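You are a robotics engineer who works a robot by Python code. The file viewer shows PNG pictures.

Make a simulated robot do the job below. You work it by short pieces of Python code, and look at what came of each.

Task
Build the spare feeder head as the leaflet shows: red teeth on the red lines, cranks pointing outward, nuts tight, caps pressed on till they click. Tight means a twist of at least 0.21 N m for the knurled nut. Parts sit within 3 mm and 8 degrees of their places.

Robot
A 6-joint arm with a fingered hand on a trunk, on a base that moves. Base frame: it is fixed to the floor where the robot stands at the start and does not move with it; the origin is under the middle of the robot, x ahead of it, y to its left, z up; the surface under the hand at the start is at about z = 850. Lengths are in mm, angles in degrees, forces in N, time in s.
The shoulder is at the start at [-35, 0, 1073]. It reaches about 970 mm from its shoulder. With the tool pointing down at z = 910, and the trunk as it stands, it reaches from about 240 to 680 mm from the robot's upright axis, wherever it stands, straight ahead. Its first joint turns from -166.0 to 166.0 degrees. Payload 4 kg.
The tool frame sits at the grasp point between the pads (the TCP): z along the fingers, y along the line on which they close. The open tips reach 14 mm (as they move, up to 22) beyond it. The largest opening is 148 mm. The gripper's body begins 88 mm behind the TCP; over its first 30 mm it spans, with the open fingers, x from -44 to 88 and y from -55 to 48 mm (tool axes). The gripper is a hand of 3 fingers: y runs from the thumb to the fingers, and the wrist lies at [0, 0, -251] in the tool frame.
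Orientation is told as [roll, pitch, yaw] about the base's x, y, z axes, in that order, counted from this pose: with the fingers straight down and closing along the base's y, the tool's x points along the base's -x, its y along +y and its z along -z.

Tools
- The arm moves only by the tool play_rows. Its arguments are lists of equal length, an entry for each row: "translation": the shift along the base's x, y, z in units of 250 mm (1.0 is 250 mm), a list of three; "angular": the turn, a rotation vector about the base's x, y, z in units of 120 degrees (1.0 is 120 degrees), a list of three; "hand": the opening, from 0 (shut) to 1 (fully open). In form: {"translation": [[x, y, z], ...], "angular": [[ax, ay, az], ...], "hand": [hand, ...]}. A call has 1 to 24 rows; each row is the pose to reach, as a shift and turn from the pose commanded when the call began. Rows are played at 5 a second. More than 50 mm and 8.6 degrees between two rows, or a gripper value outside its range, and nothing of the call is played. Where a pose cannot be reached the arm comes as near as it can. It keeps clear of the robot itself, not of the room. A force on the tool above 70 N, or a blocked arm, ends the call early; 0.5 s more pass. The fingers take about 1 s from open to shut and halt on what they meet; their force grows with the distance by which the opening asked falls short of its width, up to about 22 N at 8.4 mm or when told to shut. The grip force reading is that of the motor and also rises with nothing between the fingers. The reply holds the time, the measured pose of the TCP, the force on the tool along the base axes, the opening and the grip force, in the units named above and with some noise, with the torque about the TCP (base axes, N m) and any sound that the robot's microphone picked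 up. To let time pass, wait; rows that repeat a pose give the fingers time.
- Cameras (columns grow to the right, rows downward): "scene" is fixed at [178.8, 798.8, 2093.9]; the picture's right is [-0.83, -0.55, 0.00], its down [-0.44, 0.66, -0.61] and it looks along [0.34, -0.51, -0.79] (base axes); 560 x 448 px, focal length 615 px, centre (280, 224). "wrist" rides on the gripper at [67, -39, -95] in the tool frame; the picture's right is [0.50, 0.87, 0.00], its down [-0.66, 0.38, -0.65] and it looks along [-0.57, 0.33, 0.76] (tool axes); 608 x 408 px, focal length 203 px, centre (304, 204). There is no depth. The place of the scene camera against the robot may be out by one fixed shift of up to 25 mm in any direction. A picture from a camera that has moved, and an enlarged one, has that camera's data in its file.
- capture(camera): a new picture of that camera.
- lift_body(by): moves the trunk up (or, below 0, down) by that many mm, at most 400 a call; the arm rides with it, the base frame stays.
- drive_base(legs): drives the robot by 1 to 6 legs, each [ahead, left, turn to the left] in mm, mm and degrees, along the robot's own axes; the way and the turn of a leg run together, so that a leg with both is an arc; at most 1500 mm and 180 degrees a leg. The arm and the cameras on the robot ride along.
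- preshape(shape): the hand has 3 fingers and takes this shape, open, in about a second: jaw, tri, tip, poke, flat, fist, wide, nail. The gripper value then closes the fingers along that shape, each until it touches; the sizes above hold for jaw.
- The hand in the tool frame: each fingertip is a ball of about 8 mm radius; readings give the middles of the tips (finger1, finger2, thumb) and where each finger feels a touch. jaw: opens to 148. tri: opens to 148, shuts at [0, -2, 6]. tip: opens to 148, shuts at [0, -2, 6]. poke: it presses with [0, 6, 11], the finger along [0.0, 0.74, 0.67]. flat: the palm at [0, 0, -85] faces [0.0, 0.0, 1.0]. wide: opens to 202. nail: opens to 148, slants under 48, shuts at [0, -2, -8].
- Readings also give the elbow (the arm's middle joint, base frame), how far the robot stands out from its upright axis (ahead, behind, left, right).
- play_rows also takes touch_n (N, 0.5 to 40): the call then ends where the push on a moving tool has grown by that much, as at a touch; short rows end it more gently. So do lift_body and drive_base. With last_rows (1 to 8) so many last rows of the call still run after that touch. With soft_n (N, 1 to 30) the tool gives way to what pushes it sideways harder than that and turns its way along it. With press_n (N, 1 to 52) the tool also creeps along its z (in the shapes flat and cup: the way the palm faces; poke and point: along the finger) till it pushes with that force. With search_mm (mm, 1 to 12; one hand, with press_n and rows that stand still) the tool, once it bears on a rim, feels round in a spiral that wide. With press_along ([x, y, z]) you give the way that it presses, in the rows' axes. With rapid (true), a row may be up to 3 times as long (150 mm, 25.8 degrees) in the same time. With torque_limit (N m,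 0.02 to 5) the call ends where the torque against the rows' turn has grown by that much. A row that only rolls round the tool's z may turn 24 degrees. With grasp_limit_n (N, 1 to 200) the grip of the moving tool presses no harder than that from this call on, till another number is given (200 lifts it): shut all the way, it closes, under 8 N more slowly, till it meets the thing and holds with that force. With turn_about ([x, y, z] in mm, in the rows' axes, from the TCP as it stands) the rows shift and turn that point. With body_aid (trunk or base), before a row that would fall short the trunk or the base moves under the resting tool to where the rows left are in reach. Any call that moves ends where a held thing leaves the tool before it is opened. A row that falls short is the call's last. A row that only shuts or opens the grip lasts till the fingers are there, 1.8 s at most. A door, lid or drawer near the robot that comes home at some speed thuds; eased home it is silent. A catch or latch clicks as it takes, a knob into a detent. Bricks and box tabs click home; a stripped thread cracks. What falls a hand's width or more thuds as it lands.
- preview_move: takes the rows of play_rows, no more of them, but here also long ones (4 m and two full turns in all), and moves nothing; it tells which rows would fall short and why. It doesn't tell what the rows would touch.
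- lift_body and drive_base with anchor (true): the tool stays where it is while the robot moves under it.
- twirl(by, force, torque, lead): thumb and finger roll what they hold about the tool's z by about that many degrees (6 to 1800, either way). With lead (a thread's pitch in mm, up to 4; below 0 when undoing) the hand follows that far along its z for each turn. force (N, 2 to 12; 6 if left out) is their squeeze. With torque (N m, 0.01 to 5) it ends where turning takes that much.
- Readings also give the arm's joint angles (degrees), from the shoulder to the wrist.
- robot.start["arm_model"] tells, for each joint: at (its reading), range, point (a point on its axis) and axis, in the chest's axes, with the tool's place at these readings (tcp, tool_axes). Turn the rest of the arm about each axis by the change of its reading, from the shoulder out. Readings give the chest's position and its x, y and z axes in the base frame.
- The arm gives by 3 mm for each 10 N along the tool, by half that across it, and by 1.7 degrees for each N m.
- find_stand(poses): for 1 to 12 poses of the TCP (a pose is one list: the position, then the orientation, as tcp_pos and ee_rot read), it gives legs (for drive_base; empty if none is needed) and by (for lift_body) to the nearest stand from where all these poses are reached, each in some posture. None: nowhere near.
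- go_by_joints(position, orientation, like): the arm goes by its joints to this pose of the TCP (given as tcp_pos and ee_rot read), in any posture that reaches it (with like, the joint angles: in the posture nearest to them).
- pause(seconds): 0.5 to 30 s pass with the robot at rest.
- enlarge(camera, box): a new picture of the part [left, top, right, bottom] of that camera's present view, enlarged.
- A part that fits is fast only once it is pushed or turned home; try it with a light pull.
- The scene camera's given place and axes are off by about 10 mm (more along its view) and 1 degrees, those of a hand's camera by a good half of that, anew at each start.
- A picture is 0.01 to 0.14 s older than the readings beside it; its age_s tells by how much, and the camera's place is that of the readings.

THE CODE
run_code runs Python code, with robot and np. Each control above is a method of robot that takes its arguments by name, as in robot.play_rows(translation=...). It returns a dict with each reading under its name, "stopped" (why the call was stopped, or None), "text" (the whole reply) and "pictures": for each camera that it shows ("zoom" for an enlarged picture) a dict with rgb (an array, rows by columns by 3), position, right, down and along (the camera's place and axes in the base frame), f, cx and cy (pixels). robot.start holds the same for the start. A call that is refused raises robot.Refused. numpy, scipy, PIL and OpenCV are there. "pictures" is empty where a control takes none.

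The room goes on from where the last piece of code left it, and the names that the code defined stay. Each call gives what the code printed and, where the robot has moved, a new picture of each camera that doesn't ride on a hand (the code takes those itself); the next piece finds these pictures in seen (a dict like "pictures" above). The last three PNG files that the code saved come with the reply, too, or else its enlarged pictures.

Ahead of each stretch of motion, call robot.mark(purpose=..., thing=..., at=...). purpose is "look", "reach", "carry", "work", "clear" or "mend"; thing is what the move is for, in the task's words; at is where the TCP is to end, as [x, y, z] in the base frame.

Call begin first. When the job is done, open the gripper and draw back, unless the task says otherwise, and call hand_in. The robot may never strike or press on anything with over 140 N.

Request:
begin()

```text
The code runs in /workdir/runs/start0.
time_s: 0.0
tcp_pos: [391.8, -128.7, 1190.6]
ee_rot: [-0.1, 0.0, 0.0]
contact_force: [-0.4, 0.3, -0.3]
wrist_torque: [-0.01, 0.0, 0.02]
width: 148.0
grasp_force: 0.0
shape: jaw
fingertips: [[71.4, 41.0, 6.1], [-71.1, 40.6, 5.9], [-0.4, -82.0, 5.5]]
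joint angles: [20.0, 0.0, 0.0, 86.3, 3.3, 84.6, -110.1]
elbow: [68.2, -12.0, 1436.2]
trunk travel left (down, up): [-225.0, 92.0]
robot x, y, heading: [2.9, -3.0, -0.2]
stands out: [474.0, 302.0, 356.0, 260.0]
chest position: [-64.8, 0.2, 1076.7]
chest axes: [[0.9857, 0.0, -0.1686], [0.0, 1.0, 0.0], [0.1686, 0.0, 0.9857]]
at 0 s; pictures: scene
```

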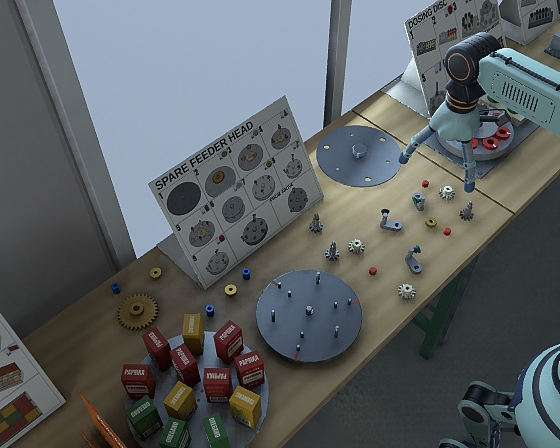

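```python
from PIL import Image
import json
print({k:v for k,v in robot.start.items() if k not in('pictures','text')})
def save(p,name,scale=1):
    im=Image.fromarray(np.asarray(p['rgb']).astype(np.uint8))
    if scale!=1: im=im.resize((int(im.width*scale),int(im.height*scale)),Image.LANCZOS)
    im.save(name); return im
r=robot.enlarge(camera='scene',box=[140,85,335,295])
print(r['text'])
p=r['pictures']['zoom']; print({k:v for k,v in p.items() if k!='rgb'},p['rgb'].shape)
save(p,'leaf.png')
```

```text
{'stopped': None, 'time_s': 0.0, 'tcp_pos': [391.8, -128.7, 1190.6], 'ee_rot': [-0.1, 0.0, 0.0], 'contact_force': [-0.4, 0.3, -0.3], 'wrist_torque': [-0.01, 0.0, 0.02], 'width': 148.0, 'grasp_force': 0.0, 'shape': 'jaw', 'fingertips': [[71.4, 41.0, 6.1], [-71.1, 40.6, 5.9], [-0.4, -82.0, 5.5]], 'joint angles': [20.0, 0.0, 0.0, 86.3, 3.3, 84.6, -110.1], 'elbow': [68.2, -12.0, 1436.2], 'trunk travel left (down, up)': [-225.0, 92.0], 'robot x, y, heading': [2.9, -3.0, -0.2], 'stands out': [474.0, 302.0, 356.0, 260.0], 'chest position': [-64.8, 0.2, 1076.7], 'chest axes': [[0.9857, 0.0, -0.1686], [0.0, 1.0, 0.0], [0.1686, 0.0, 0.9857]], 'arm_model': {'at': [20.0, 0.03, 0.0, 86.28, 3.32, 84.55, -110.06], 'range': [[-164.0, 164.0], [-84.0, 118.0], [0.0, 0.0], [2.0, 147.0], [-164.0, 164.0], [-115.0, 115.0], [-172.0, 172.0]], 'point': [[30.0, 0.0, -167.5], [30.0, 0.0, 0.0], [30.1, 0.0, 112.3], [65.9, -13.1, 374.4], [167.4, -50.0, 419.4], [387.7, -130.2, 434.5], [399.5, -130.2, 365.5]], 'axis': [[0.0, 0.0, -1.0], [0.3421, 0.9397, 0.0], [0.0, 0.0, 0.0], [0.3421, 0.9397, 0.0], [0.9377, -0.3413, 0.0642], [0.338, 0.9394, 0.0577], [0.1687, -0.0001, -0.9857]], 'slides': [False, False, False, False, False, False, False], 'tcp': [430.0, -130.2, 187.4], 'tool_axes': [[-0.9857, -0.0001,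 -0.1687], [-0.0001, 1.0, -0.0001], [0.1687, -0.0001, -0.9857]]}}
2.13 times; it has an f, cx and cy of its own
{'position': array([ 178.8,  798.8, 2093.9]), 'right': array([-0.8322, -0.5544,  0.    ]), 'down': array([-0.4386,  0.6583, -0.6118]), 'along': array([ 0.3392, -0.5091, -0.791 ]), 'f': 1312.9, 'cx': 370.7, 'cy': 296.5, 'age_s': 0.041} (448, 560, 3)
at 0 s; pictures: leaf.png
```

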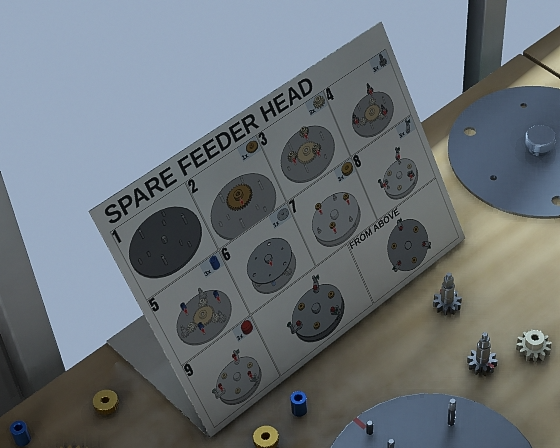

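```python
import cv2
SC=dict(robot.start['pictures']['scene'])
print({k:v for k,v in SC.items() if k!='rgb'})
def mosaic(box,cam='scene',Z=6,rep=1):
    l,t,rr,b=box
    W=int((rr-l)*Z);H=int((b-t)*Z)
    acc=np.zeros((H,W,3));wt=np.zeros((H,W,1))
    base=robot.capture(camera=cam)['pictures'][cam]
    f0,cx0,cy0=base['f'],base['cx'],base['cy']
    h0,w0=base['rgb'].shape[:2]
    tw,th=w0/Z,h0/Z
    nx=max(1,int(np.ceil((rr-l-4)/(tw-4))));ny=max(1,int(np.ceil((b-t-4)/(th-4))))
    for j in range(ny):
        for i in range(nx):
            x=l+(0 if nx==1 else i*(rr-l-tw)/(nx-1));y=t+(0 if ny==1 else j*(b-t-th)/(ny-1))
            x=min(max(0,x),w0-tw);y=min(max(0,y),h0-th)
            for k in range(rep):
                p=robot.enlarge(camera=cam,box=[x,y,x+tw,y+th])['pictures']['zoom']
                s=Z*f0/p['f']
                # continuous coords; pixel centre = index+0.5
                M=np.array([[s,0,(cx0-l)*Z-s*p['cx']+0.5*s-0.5],[0,s,(cy0-t)*Z-s*p['cy']+0.5*s-0.5]])
                im=p['rgb'].astype(np.float32)
                m=np.zeros(im.shape[:2],np.float32);m[2:-2,2:-2]=1;m+=1e-3
                w=cv2.warpAffine(m,M,(W,H))[...,None]
                acc+=cv2.warpAffine(im,M,(W,H),flags=cv2.INTER_CUBIC,borderMode=cv2.BORDER_REPLICATE)*w;wt+=w
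    out=np.clip(acc/np.maximum(wt,1e-6),0,255).astype(np.uint8)
    return dict(rgb=out,position=base['position'],right=base['right'],down=base['down'],along=base['along'],f=f0*Z,cx=(cx0-l)*Z,cy=(cy0-t)*Z)
LF=mosaic([140,85,335,295],rep=2)
save(LF,'leaf6.png')
```

```text
{'position': array([ 178.8,  798.8, 2093.9]), 'right': array([-0.8322, -0.5544,  0.    ]), 'down': array([-0.4386,  0.6583, -0.6118]), 'along': array([ 0.3392, -0.5091, -0.791 ]), 'f': 615.4, 'cx': 280.0, 'cy': 224.0, 'age_s': 0.041}
at 0 s; pictures: leaf6.png
```

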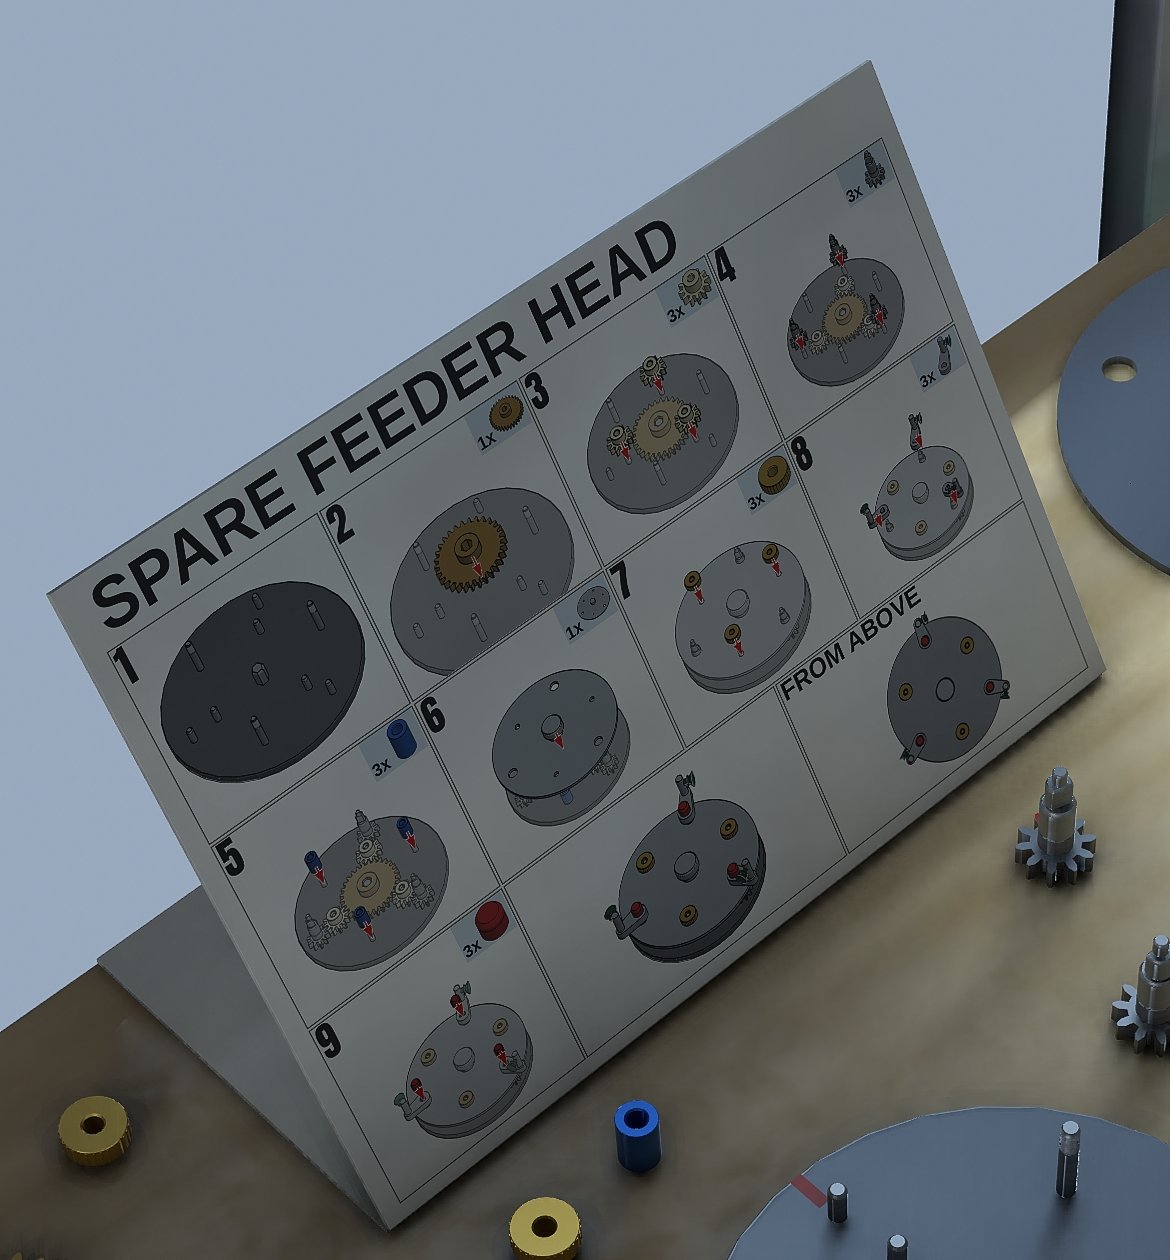

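```python
src=np.float32([[47,595],[868,61],[1105,670],[390,1228]])
W,H=1800,1400
M=cv2.getPerspectiveTransform(src,np.float32([[0,0],[W,0],[W,H],[0,H]]))
rect=cv2.warpPerspective(LF['rgb'],M,(W,H),flags=cv2.INTER_CUBIC)
rect=np.clip(rect.astype(float)*1.9,0,255).astype(np.uint8)
Image.fromarray(rect).save('leafrect.png')
A=mosaic([300,115,495,310],rep=2); save(A,'partsA.png')
B=mosaic([100,255,375,370],rep=2); save(B,'partsB.png')
```

```text
at 0 s; pictures: leafrect.png, partsA.png, partsB.png
```

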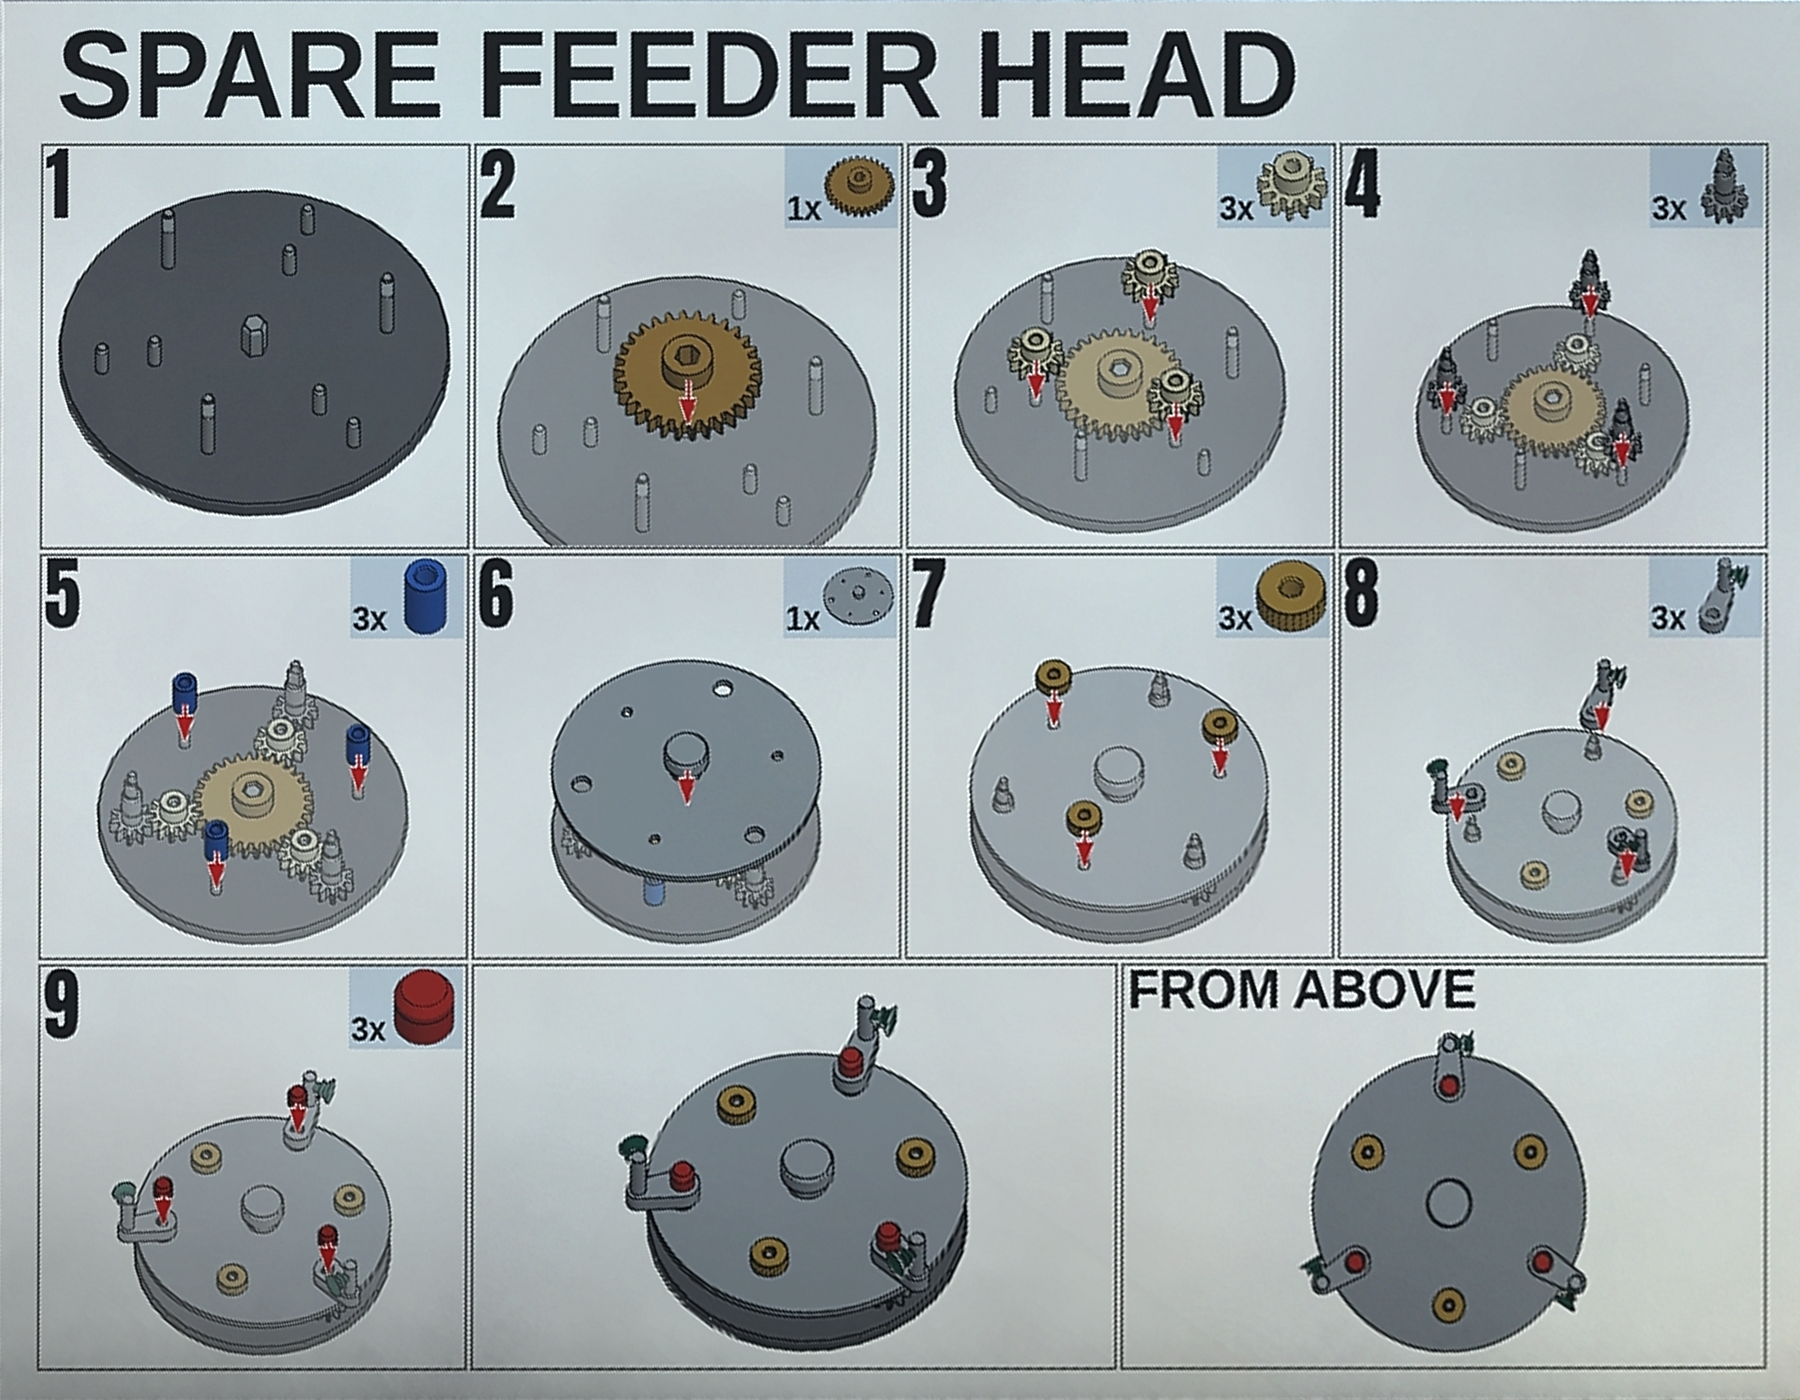

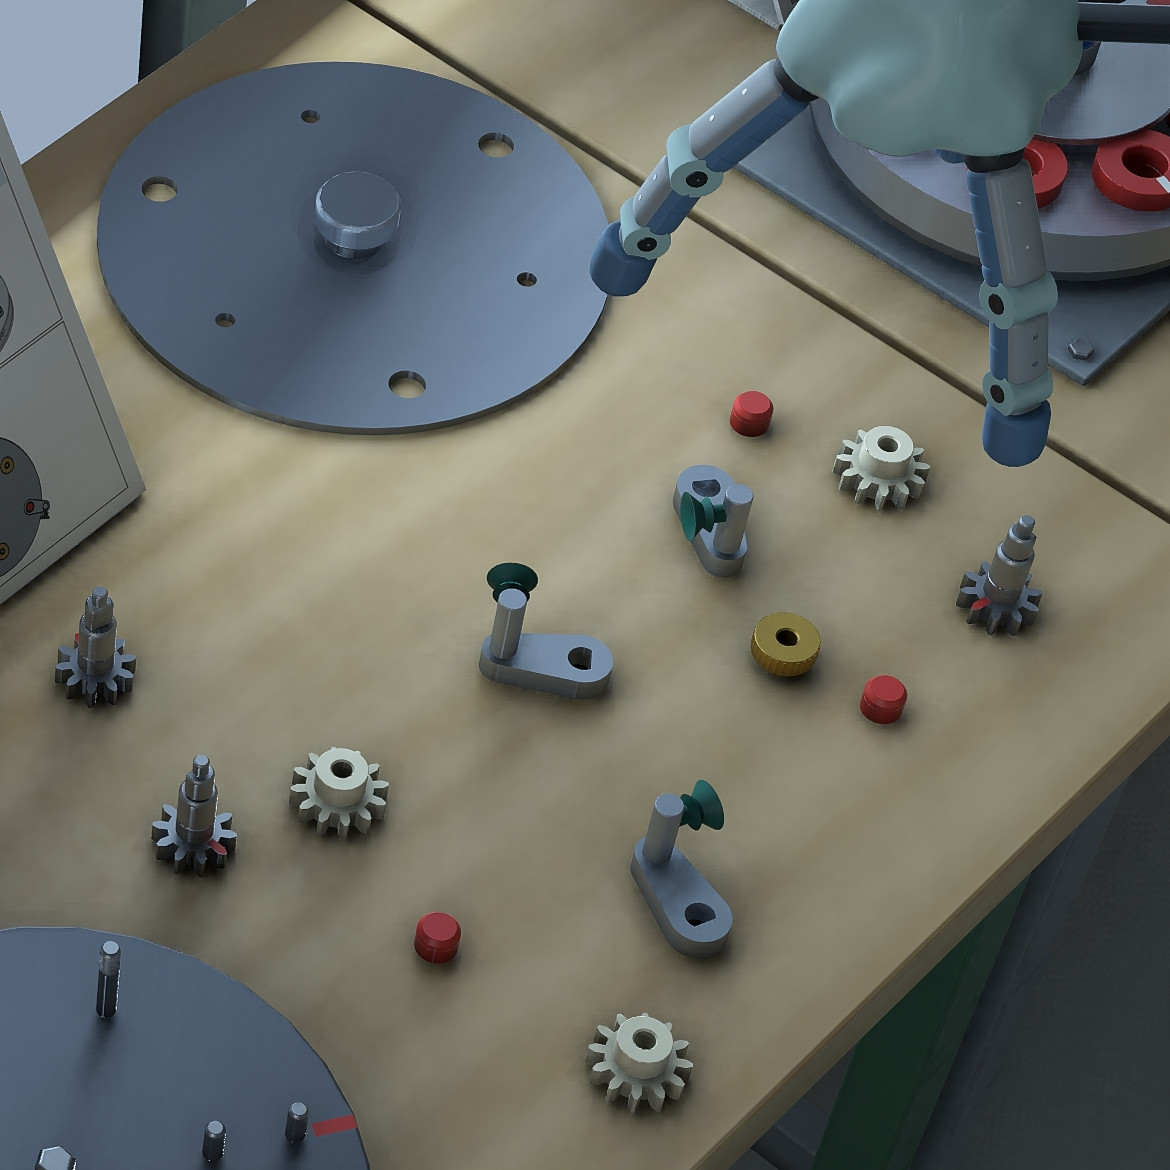

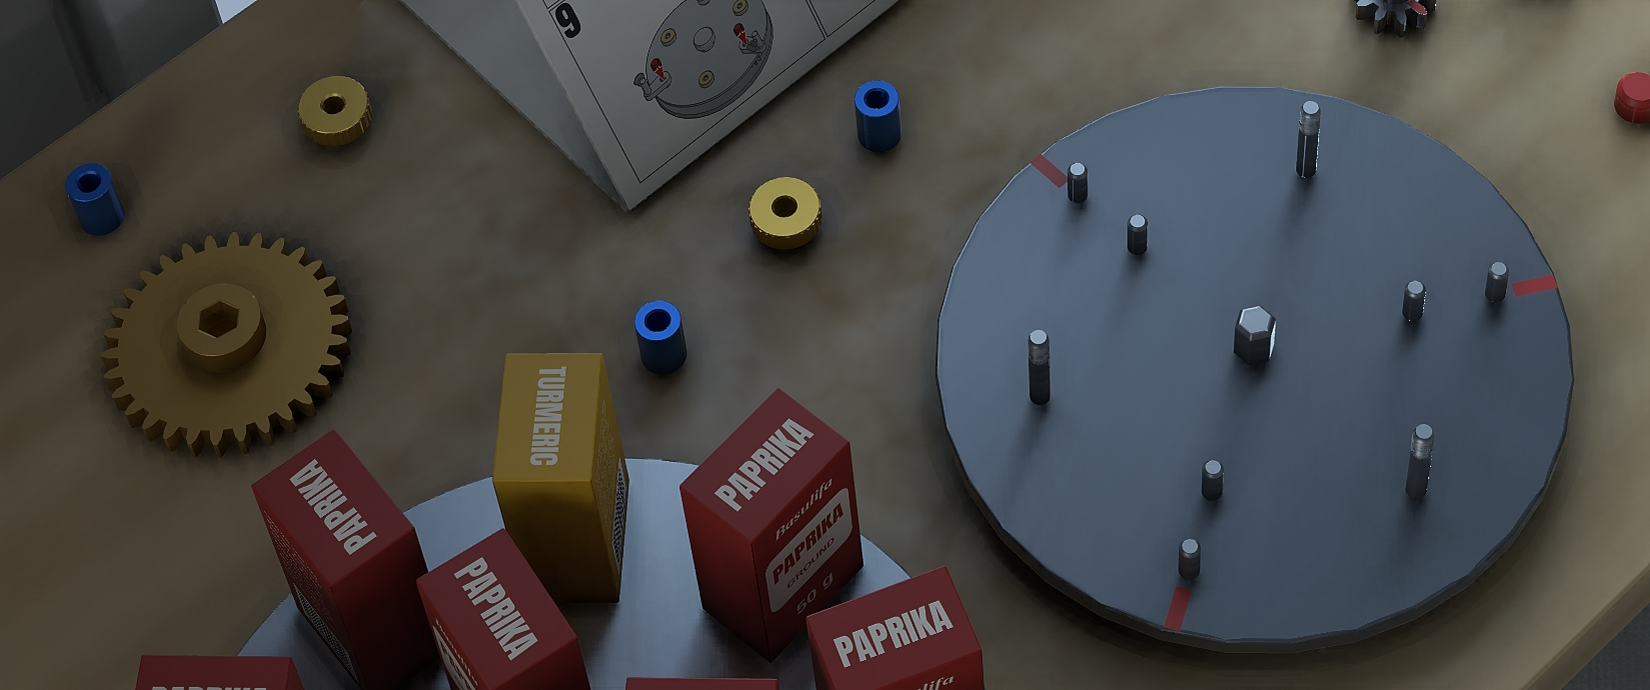

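```python
from scipy.spatial.transform import Rotation as Rot
from scipy.optimize import least_squares
def ray(p,u,v):
    d=np.array(p['along'])+np.array(p['right'])*(u-p['cx'])/p['f']+np.array(p['down'])*(v-p['cy'])/p['f']
    return np.array(p['position'],float),d
def bp(p,u,v,z):
    o,d=ray(p,u,v); return o+d*(z-o[2])/d[2]
def proj(p,X):
    X=np.asarray(X,float)-np.array(p['position'])
    w=X@np.array(p['along'])
    return np.stack([p['cx']+p['f']*(X@np.array(p['right']))/w,p['cy']+p['f']*(X@np.array(p['down']))/w],-1)
np.set_printoptions(precision=2,suppress=True,linewidth=160)
for n,(u,v,z) in dict(cover=(357,245,853),sp1=(96,668,858),sp2=(195,830,858),sp3=(1000,595,858),id1=(340,787,858),id2=(640,1058,858),id3=(882,462,858),nutA=(786,637,862),cap1=(752,405,865),cap2=(884,690,865),cap3=(438,928,865),cr1=(580,657,860),cr2=(700,914,860),cr3=(706,487,860)).items():
    print(n,bp(A,u,v,z))
for n,(u,v,z) in dict(sun=(220,320,872),nutB=(333,104,862),nutC=(785,206,862),s1=(89,181,876),s2=(658,319,876),s3=(876,97,876),hex=(1255,350,862),pinA=(1077,197,862),pinB=(1496,296,862),pinC=(1189,572,862),iA=(1137,247,862),iB=(1412,314,862),iC=(1212,493,862),stA=(1306,171,862),stB=(1417,491,862),stC=(1040,397,862),L=(936,365,862),R=(1573,365,862)).items():
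    print(n,bp(B,u,v,z))
for c in [(390,1228),(1105,670),(98,960)]: print('leaf',bp(LF,*c,850))
r=robot.capture(camera='wrist'); W0=r['pictures']['wrist']; print({k:v for k,v in W0.items() if k!='rgb'}); save(W0,'w0.png',2)
S0=mosaic([0,0,560,448],Z=3); save(S0,'s0.png')
```

```text
cover [ 659.69 -322.69  853.  ]
sp1 [628.8  -40.95 858.  ]
sp2 [551.45   7.65 858.  ]
sp3 [ 327.16 -289.28  858.  ]
id1 [512.81 -44.03 858.  ]
id2 [351.55   4.79 858.  ]
id3 [ 400.48 -330.62  858.  ]
nutA [ 392.96 -214.25  862.  ]
cap1 [ 461.12 -323.03  865.  ]
cap2 [ 346.32 -208.77  865.  ]
cap3 [444.58  -0.53 865.  ]
cr1 [ 461.09 -157.87  860.  ]
cr2 [361.5 -67.9 860. ]
cr3 [ 458.24 -272.75  860.  ]
sun [839.34 394.09 872.  ]
nutB [873.43 291.92 862.  ]
nutC [695.66 230.43 862.  ]
s1 [920.8  377.19 876.  ]
s2 [700.01 303.52 876.  ]
s3 [689.81 176.67 876.  ]
hex [509.37 182.98 862.  ]
pinA [603.22 163.91 862.  ]
pinB [445.   111.84 862.  ]
pinC [480.65 274.2  862.  ]
iA [571.35 169.87 862.  ]
iB [467.77 136.49 862.  ]
iC [490.75 242.69 862.  ]
stA [535.06 104.15 862.  ]
stB [428.17 200.02 862.  ]
stC [565.97 244.81 862.  ]
L [606.34 255.32 862.  ]
R [405.88 121.78 862.  ]
leaf [750.89 259.44 850.  ]
leaf [ 665.65 -142.69  850.  ]
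leaf [931.79 223.9  850.  ]
{'position': array([ 324.2, -168.7, 1284.8]), 'right': array([-0.5 ,  0.87, -0.  ]), 'down': array([0.66, 0.38, 0.65]), 'along': array([ 0.57,  0.33, -0.76]), 'f': 203.0, 'cx': 304.0, 'cy': 204.0, 'age_s': 0.05}
at 0 s; pictures: w0.png, s0.png
```

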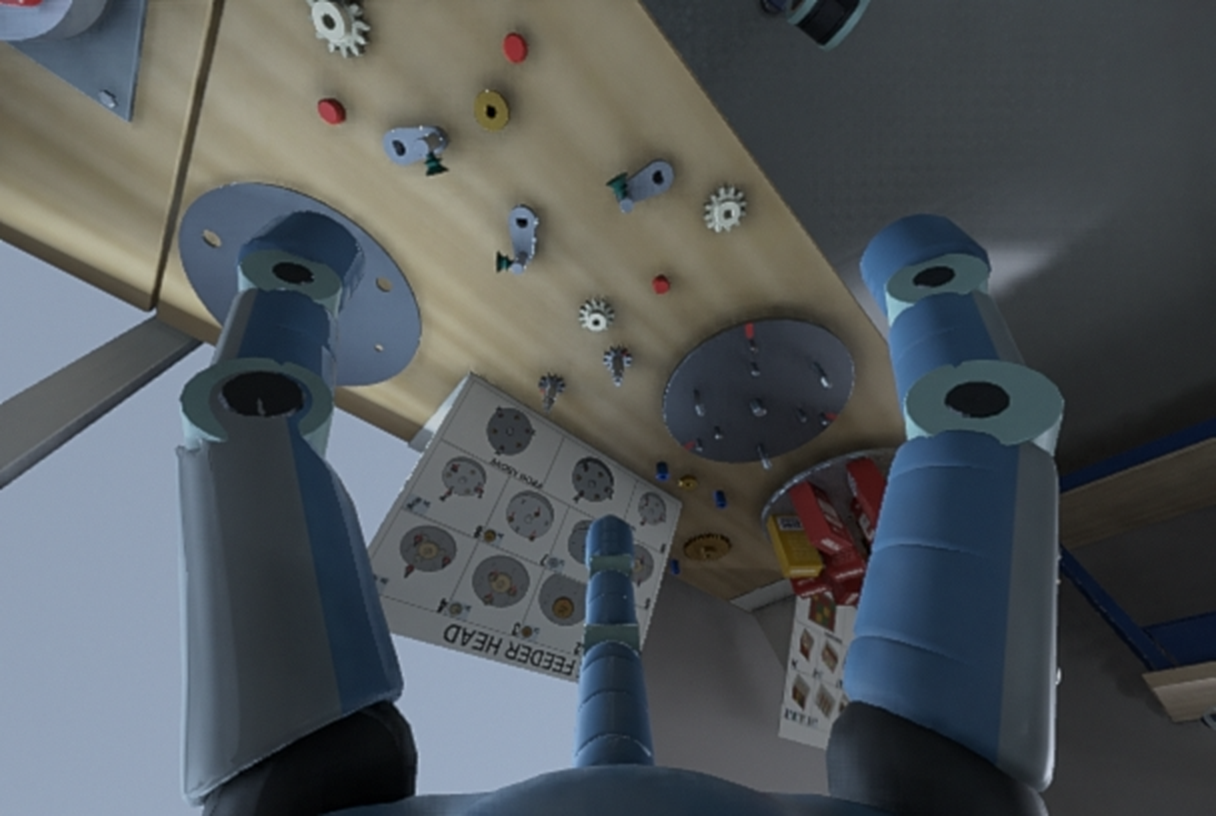

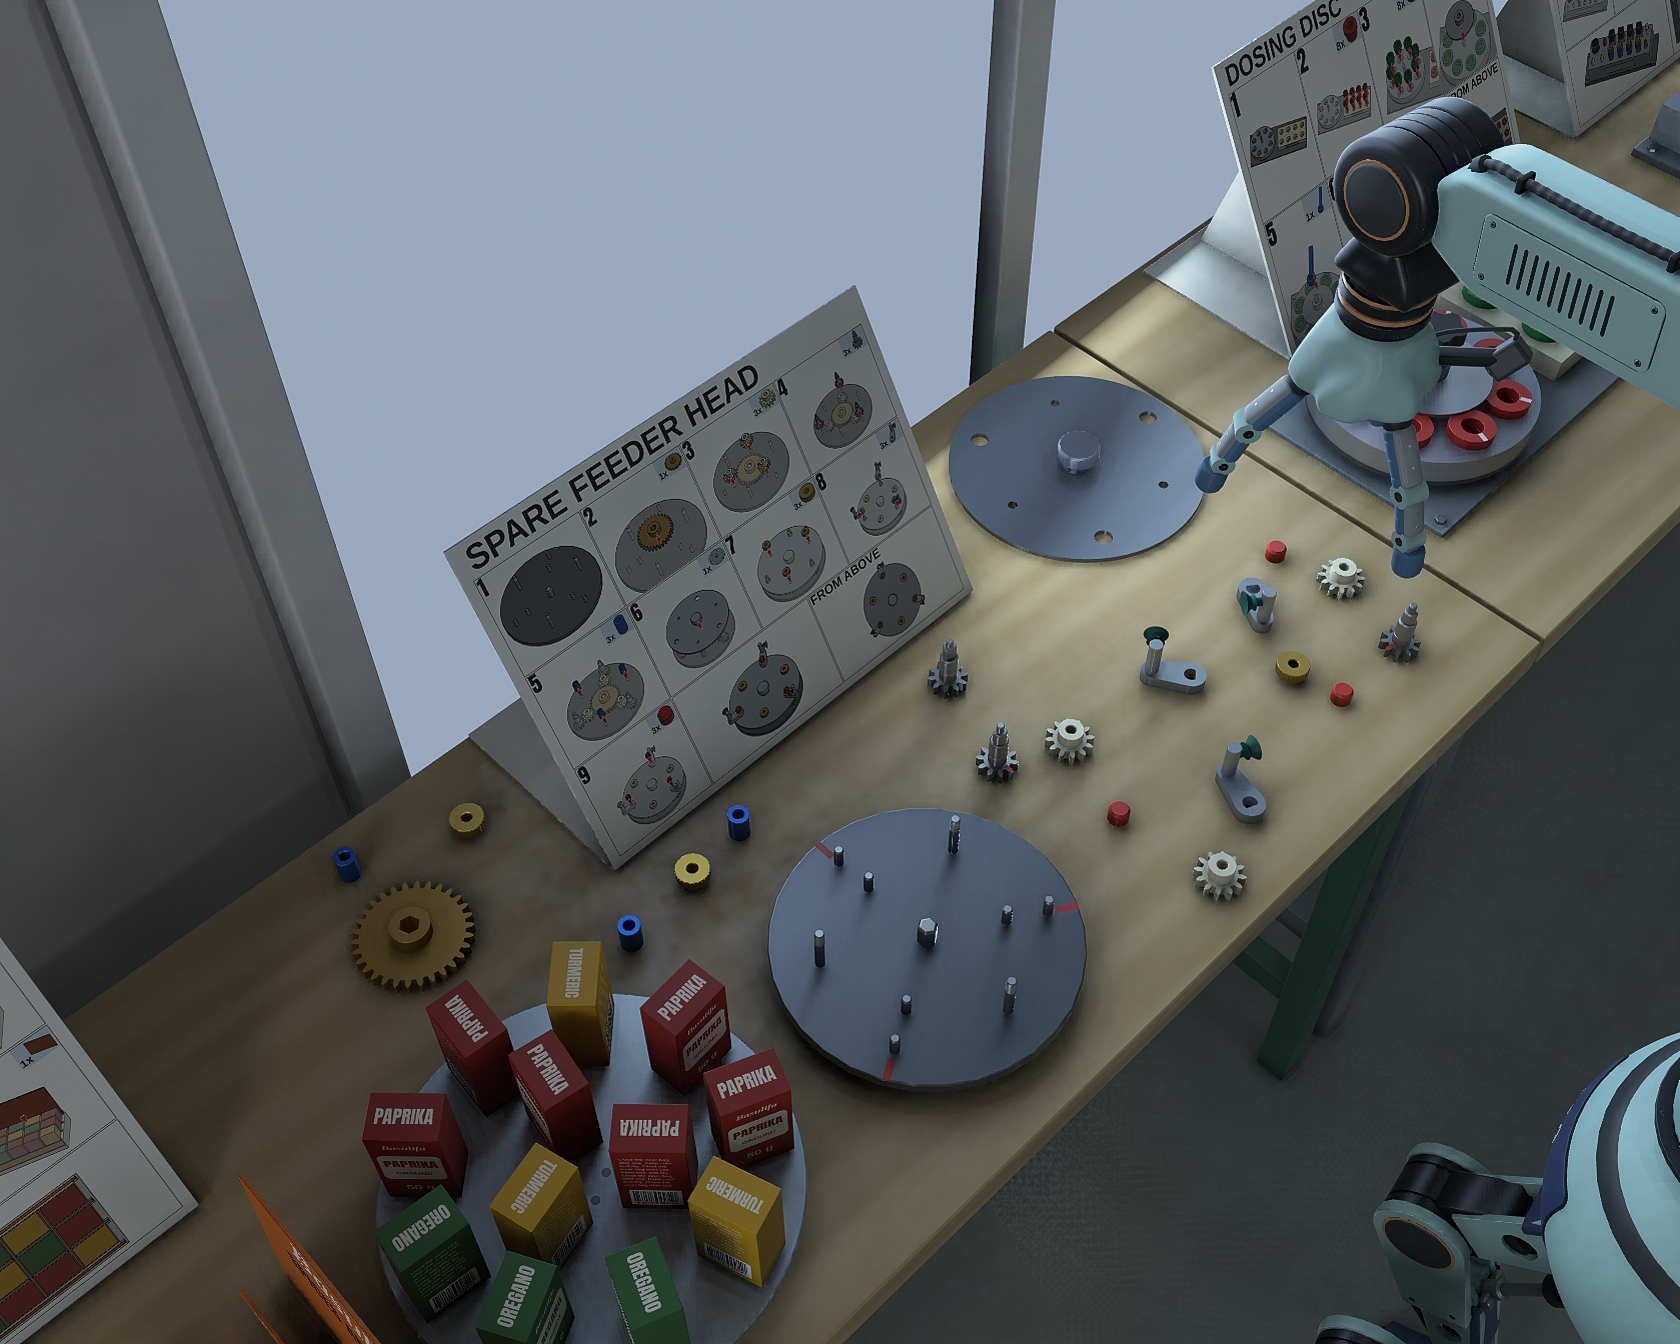

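```python
WM0=mosaic([80,0,450,300],cam='wrist',Z=5); save(WM0,'wm0.png')
print({k:repr(v) for k,v in WM0.items() if k!='rgb'})
for c in [(1538,637),(830,1344),(1057,332),(65,1020),(470,740)]: print('edge',bp(S0,*c,850))
for poses in ([[839,394,870,0,0,0],[509,183,900,0,0,0]],[[921,377,865,0,0,0],[509,183,900,0,0,0]],[[921,377,865,0,0,0]],[[660,-323,870,0,0,0],[509,183,950,0,0,0],[327,-289,880,0,0,0]]):
    try:
        r=robot.find_stand(poses=poses); print(r['text'])
    except Exception as e: print(e)
```

```text
{'position': 'array([ 324.2, -168.7, 1284.8])', 'right': 'array([-0.5 ,  0.87, -0.  ])', 'down': 'array([0.66, 0.38, 0.65])', 'along': 'array([ 0.57,  0.33, -0.76])', 'f': '1015.0', 'cx': '1120.0', 'cy': '1020.0'}
edge [ 231.28 -368.15  850.  ]
edge [404.66 471.8  850.  ]
edge [ 769.56 -476.58  850.  ]
edge [1010.34  589.79  850.  ]
edge [927.75 227.34 850.  ]
legs: [[300.0, 300.0, 0.0]]
by: 0.0
legs: [[450.0, 450.0, 0.0]]
by: -100.0
legs: [[450.0, 450.0, 0.0]]
by: -100.0
legs: [[225.0, 0.0, 0.0]]
by: 0.0
at 0 s; pictures: scene, wm0.png
```

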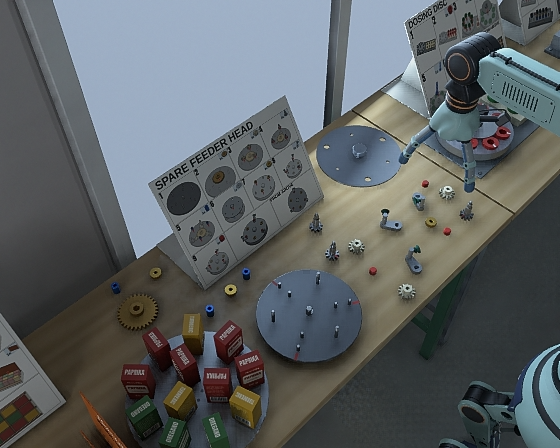

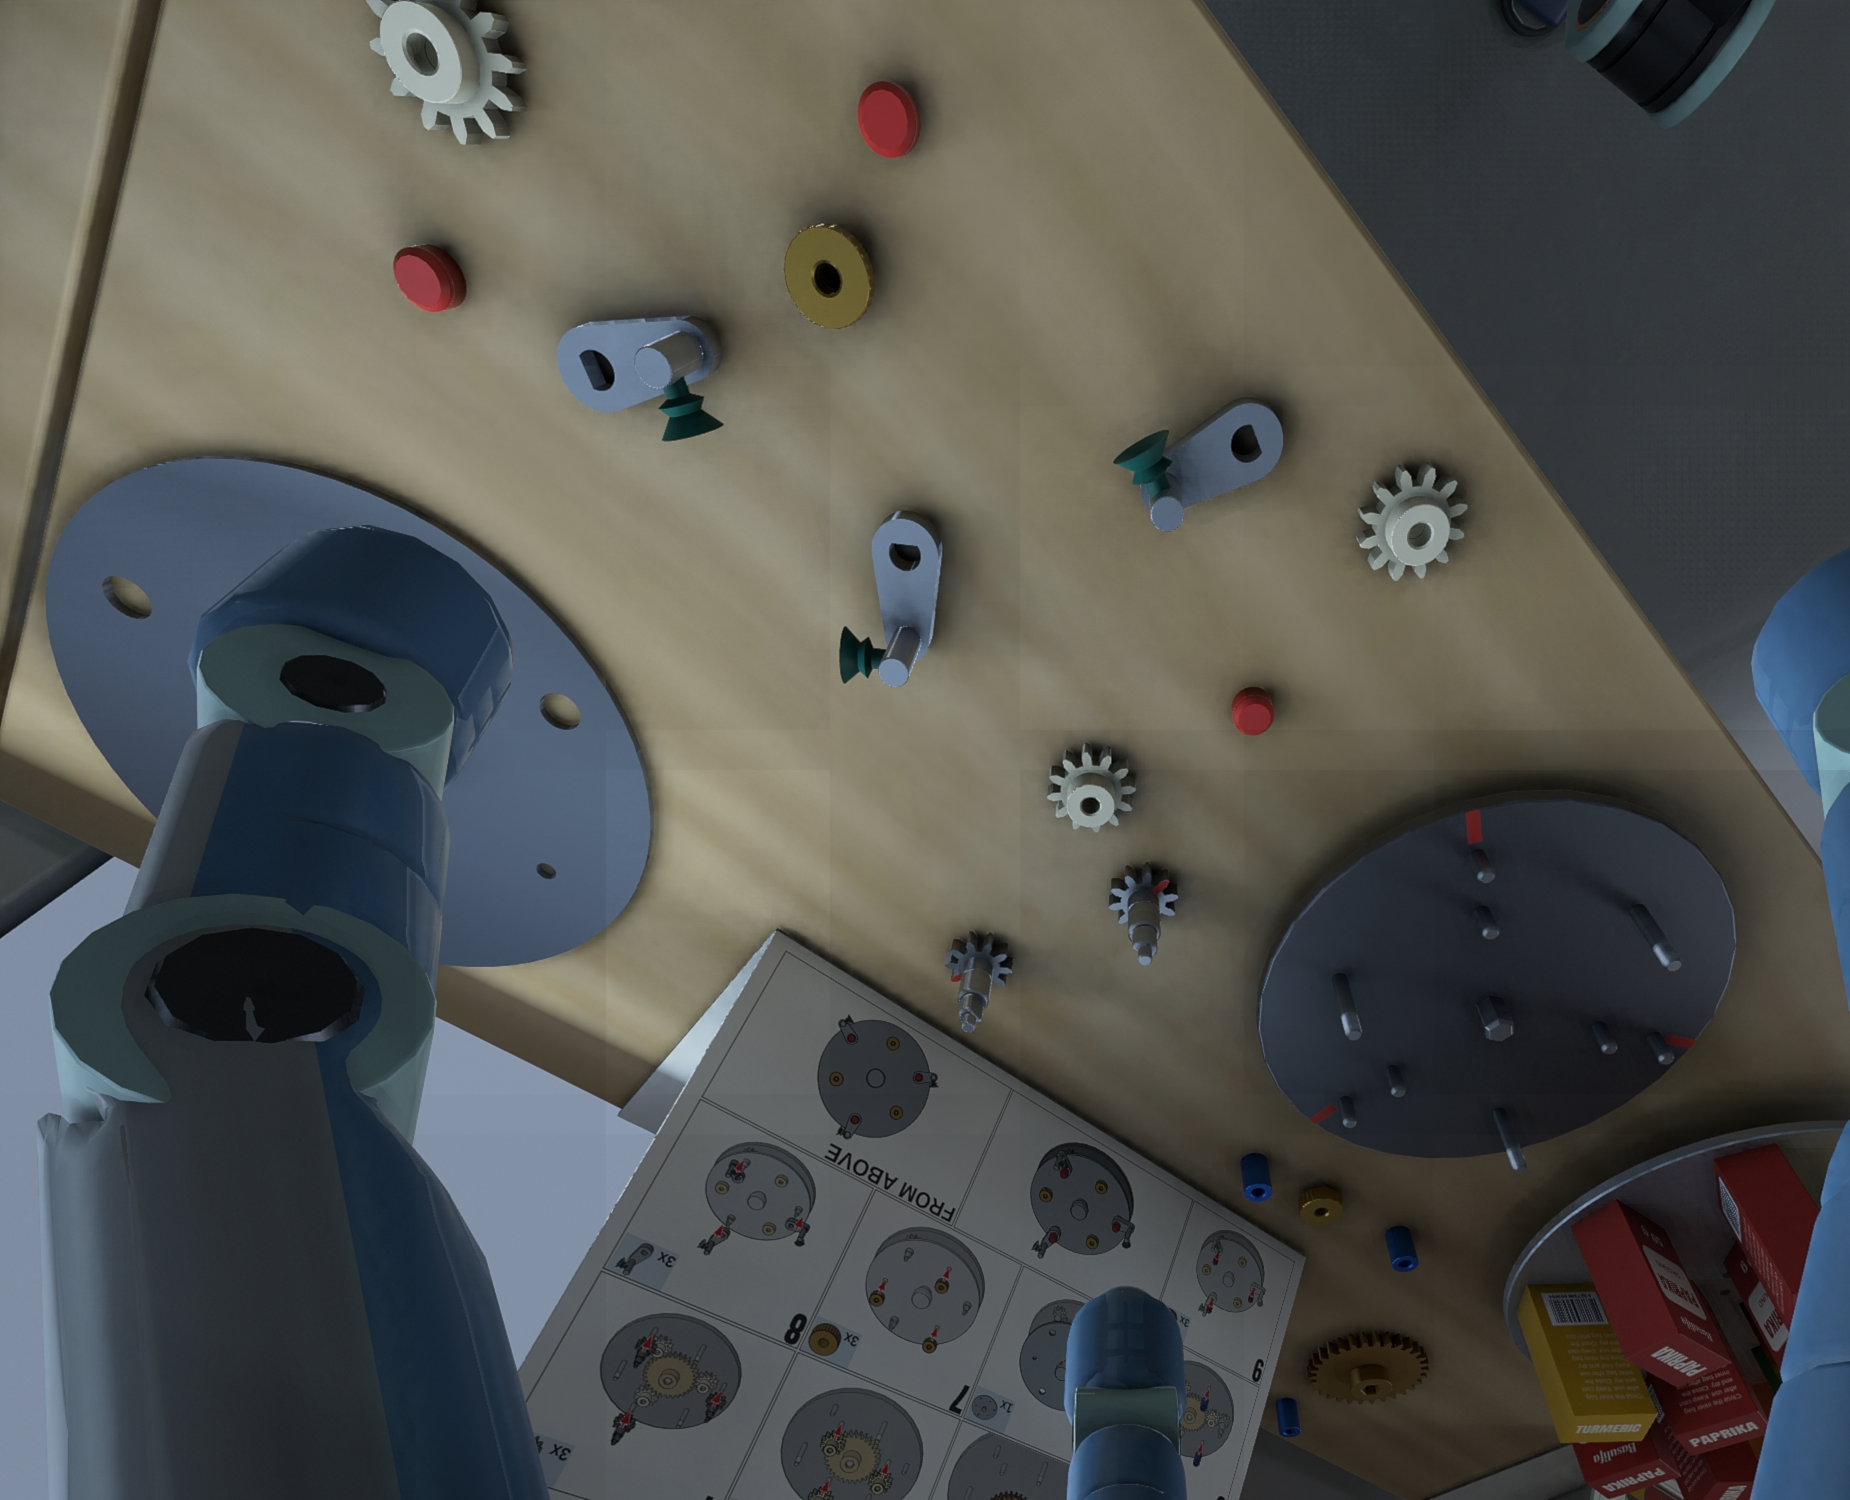

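```python
np.set_printoptions(precision=4)
print({k:v for k,v in WM0.items() if k!='rgb'})
np.set_printoptions(precision=2)
C=mosaic([400,290,560,448],Z=6); 
Image.fromarray(np.clip(C['rgb']*1.6,0,255).astype(np.uint8)).save('body.png')
D=mosaic([340,0,480,80],cam='wrist',Z=6); Image.fromarray(np.clip(D['rgb']*1.6,0,255).astype(np.uint8)).save('body2.png')
for z in (0,60,100,200,300,400,500): print(z,bp(WM0,1660,120,z),bp(WM0,1530,30,z),bp(S0,1410,1160,z),bp(S0,1380,1215,z),bp(S0,1270,1070,z))
for z in (600,700,800,900): print(z,bp(S0,1545,1240,z),bp(S0,1660,1040,z))
```

```text
{'position': array([ 324.2, -168.7, 1284.8]), 'right': array([-0.4991,  0.8666, -0.0015]), 'down': array([0.6551, 0.3782, 0.6541]), 'along': array([ 0.5674,  0.3255, -0.7564]), 'f': 1015.0, 'cx': 1120.0, 'cy': 1020.0}
0 [ 56.12 264.82   0.  ] [ 72.61 113.75   0.  ] [ 104.8  -313.87    0.  ] [ 107.18 -231.26    0.  ] [ 294.1  -327.25    0.  ]
60 [ 68.64 244.58  60.  ] [ 84.36 100.56  60.  ] [ 106.92 -281.99   60.  ] [ 109.23 -201.75   60.  ] [ 290.8  -294.99   60.  ]
100 [ 76.99 231.08 100.  ] [ 92.19  91.76 100.  ] [ 108.34 -260.73  100.  ] [ 110.6  -182.07  100.  ] [ 288.59 -273.48  100.  ]
200 [ 97.85 197.34 200.  ] [111.77  69.78 200.  ] [ 111.87 -207.59  200.  ] [ 114.02 -132.88  200.  ] [ 283.09 -219.7   200.  ]
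300 [118.72 163.59 300.  ] [131.35  47.79 300.  ] [ 115.4  -154.46  300.  ] [117.44 -83.68 300.  ] [ 277.58 -165.92  300.  ]
400 [139.58 129.85 400.  ] [150.94  25.81 400.  ] [ 118.94 -101.32  400.  ] [120.86 -34.49 400.  ] [ 272.07 -112.14  400.  ]
500 [160.45  96.11 500.  ] [170.52   3.83 500.  ] [122.47 -48.18 500.  ] [124.28  14.7  500.  ] [266.57 -58.37 500.  ]
600 [  5.6    8.12 600.  ] [ -14.05 -222.48  600.  ]
700 [ 17.2   61.05 700.  ] [  -1.14 -154.12  700.  ]
800 [ 28.79 113.98 800.  ] [ 11.77 -85.75 800.  ]
900 [ 40.38 166.91 900.  ] [ 24.68 -17.39 900.  ]
at 0 s; pictures: body.png, body2.png
```

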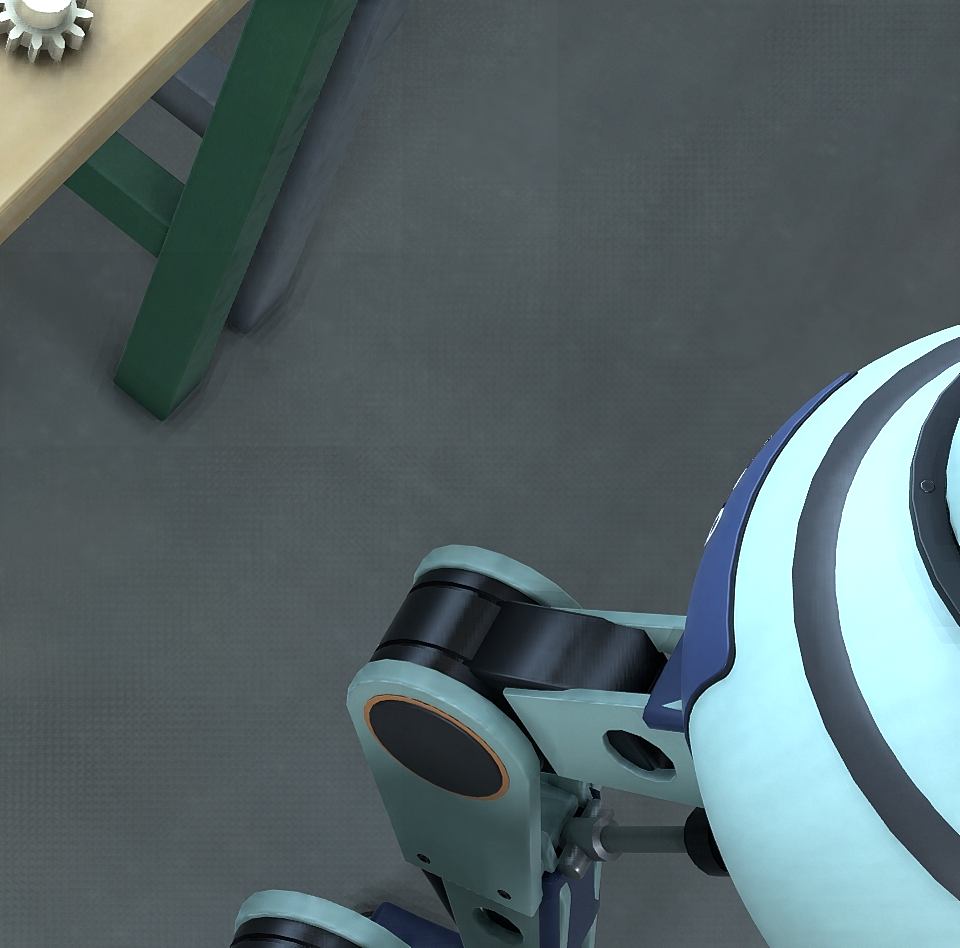

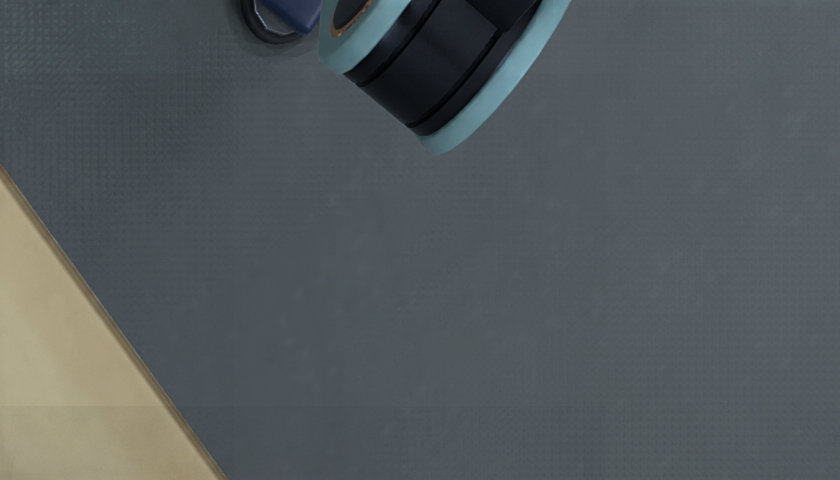

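```python
from scipy.ndimage import map_coordinates, gaussian_filter
R0=np.diag([-1.,1.,-1.])
def Rtool(rpy): return Rot.from_euler('xyz',rpy,degrees=True).as_matrix()@R0
rs=[robot.capture(camera='wrist') for i in range(6)]
for r in rs: print(r['tcp_pos'],r['ee_rot'],r['pictures']['wrist']['position'],r['contact_force'],r['robot x, y, heading'],r['time_s'])
print(rs[0].keys())
Rt=Rtool(rs[0]['ee_rot']);p=rs[0]['pictures']['wrist']
np.set_printoptions(precision=4)
print(Rt.T@(p['position']-np.array(rs[0]['tcp_pos'])),Rt.T@p['right'],Rt.T@p['down'],Rt.T@p['along'])
np.set_printoptions(precision=2)
def crop(p,u,v,h,s=1,gain=1.0):
    im=p['rgb'];M=np.array([[s,0,-(u-h)*s+0.5*s-0.5],[0,s,-(v-h)*s+0.5*s-0.5]],float)
    return np.clip(cv2.warpAffine(im,M,(int(2*h*s),int(2*h*s)),flags=cv2.INTER_CUBIC)*gain,0,255).astype(np.uint8)
Image.fromarray(np.vstack([np.hstack([crop(B,225,340,140,2.5,1.8),crop(B,1255,335,70,5,1.6)]),np.hstack([crop(A,195,815,70,5,1.3),crop(A,96,650,70,5,1.3)])])).save('c.png')
```

```text
Traceback (most recent call last):
  File "code7", line 6, in <module>
    for r in rs: print(r['tcp_pos'],r['ee_rot'],r['pictures']['wrist']['position'],r['contact_force'],r['robot x, y, heading'],r['time_s'])
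                       ~^^^^^^^^^^^
KeyError: 'tcp_pos'
at 0 s; pictures: none, as the robot has not moved
```

```python
print(rs[0].keys(),rs[0]['text'])
for r in rs: print(r['pictures']['wrist']['position'],r['pictures']['wrist']['along']*100)
Rt=Rtool(robot.start['ee_rot']);p=rs[0]['pictures']['wrist']
np.set_printoptions(precision=4)
print(Rt.T@(p['position']-np.array(robot.start['tcp_pos'])),Rt.T@p['right'],Rt.T@p['down'],Rt.T@p['along'])
np.set_printoptions(precision=2)
def crop(p,u,v,h,s=1,gain=1.0):
    im=p['rgb'];M=np.array([[s,0,-(u-h)*s+0.5*s-0.5],[0,s,-(v-h)*s+0.5*s-0.5]],float)
    return np.clip(cv2.warpAffine(im,M,(int(round(2*h*s)),int(round(2*h*s))),flags=cv2.INTER_CUBIC)*gain,0,255).astype(np.uint8)
Image.fromarray(np.vstack([np.hstack([crop(B,225,340,140,2.5,1.8),crop(B,1255,335,70,5,1.6)]),np.hstack([crop(A,195,815,70,5,1.3),crop(A,96,650,70,5,1.3)])])).save('c.png')
```

```text
dict_keys(['stopped', 'text', 'taken', 'pictures']) taken
[ 324.2 -168.7 1284.8] [ 56.74  32.55 -75.64]
[ 324.2 -168.7 1284.8] [ 56.74  32.55 -75.64]
[ 324.2 -168.7 1284.8] [ 56.74  32.55 -75.64]
[ 324.2 -168.7 1284.8] [ 56.74  32.55 -75.64]
[ 324.2 -168.7 1284.8] [ 56.74  32.55 -75.64]
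[ 324.2 -168.7 1284.8] [ 56.74  32.55 -75.64]
[ 67.6    -40.1643 -94.13  ] [ 0.4991  0.8666 -0.    ] [-0.6551  0.3771 -0.6548] [-0.5674  0.3268  0.7558]
at 0 s; pictures: c.png
```

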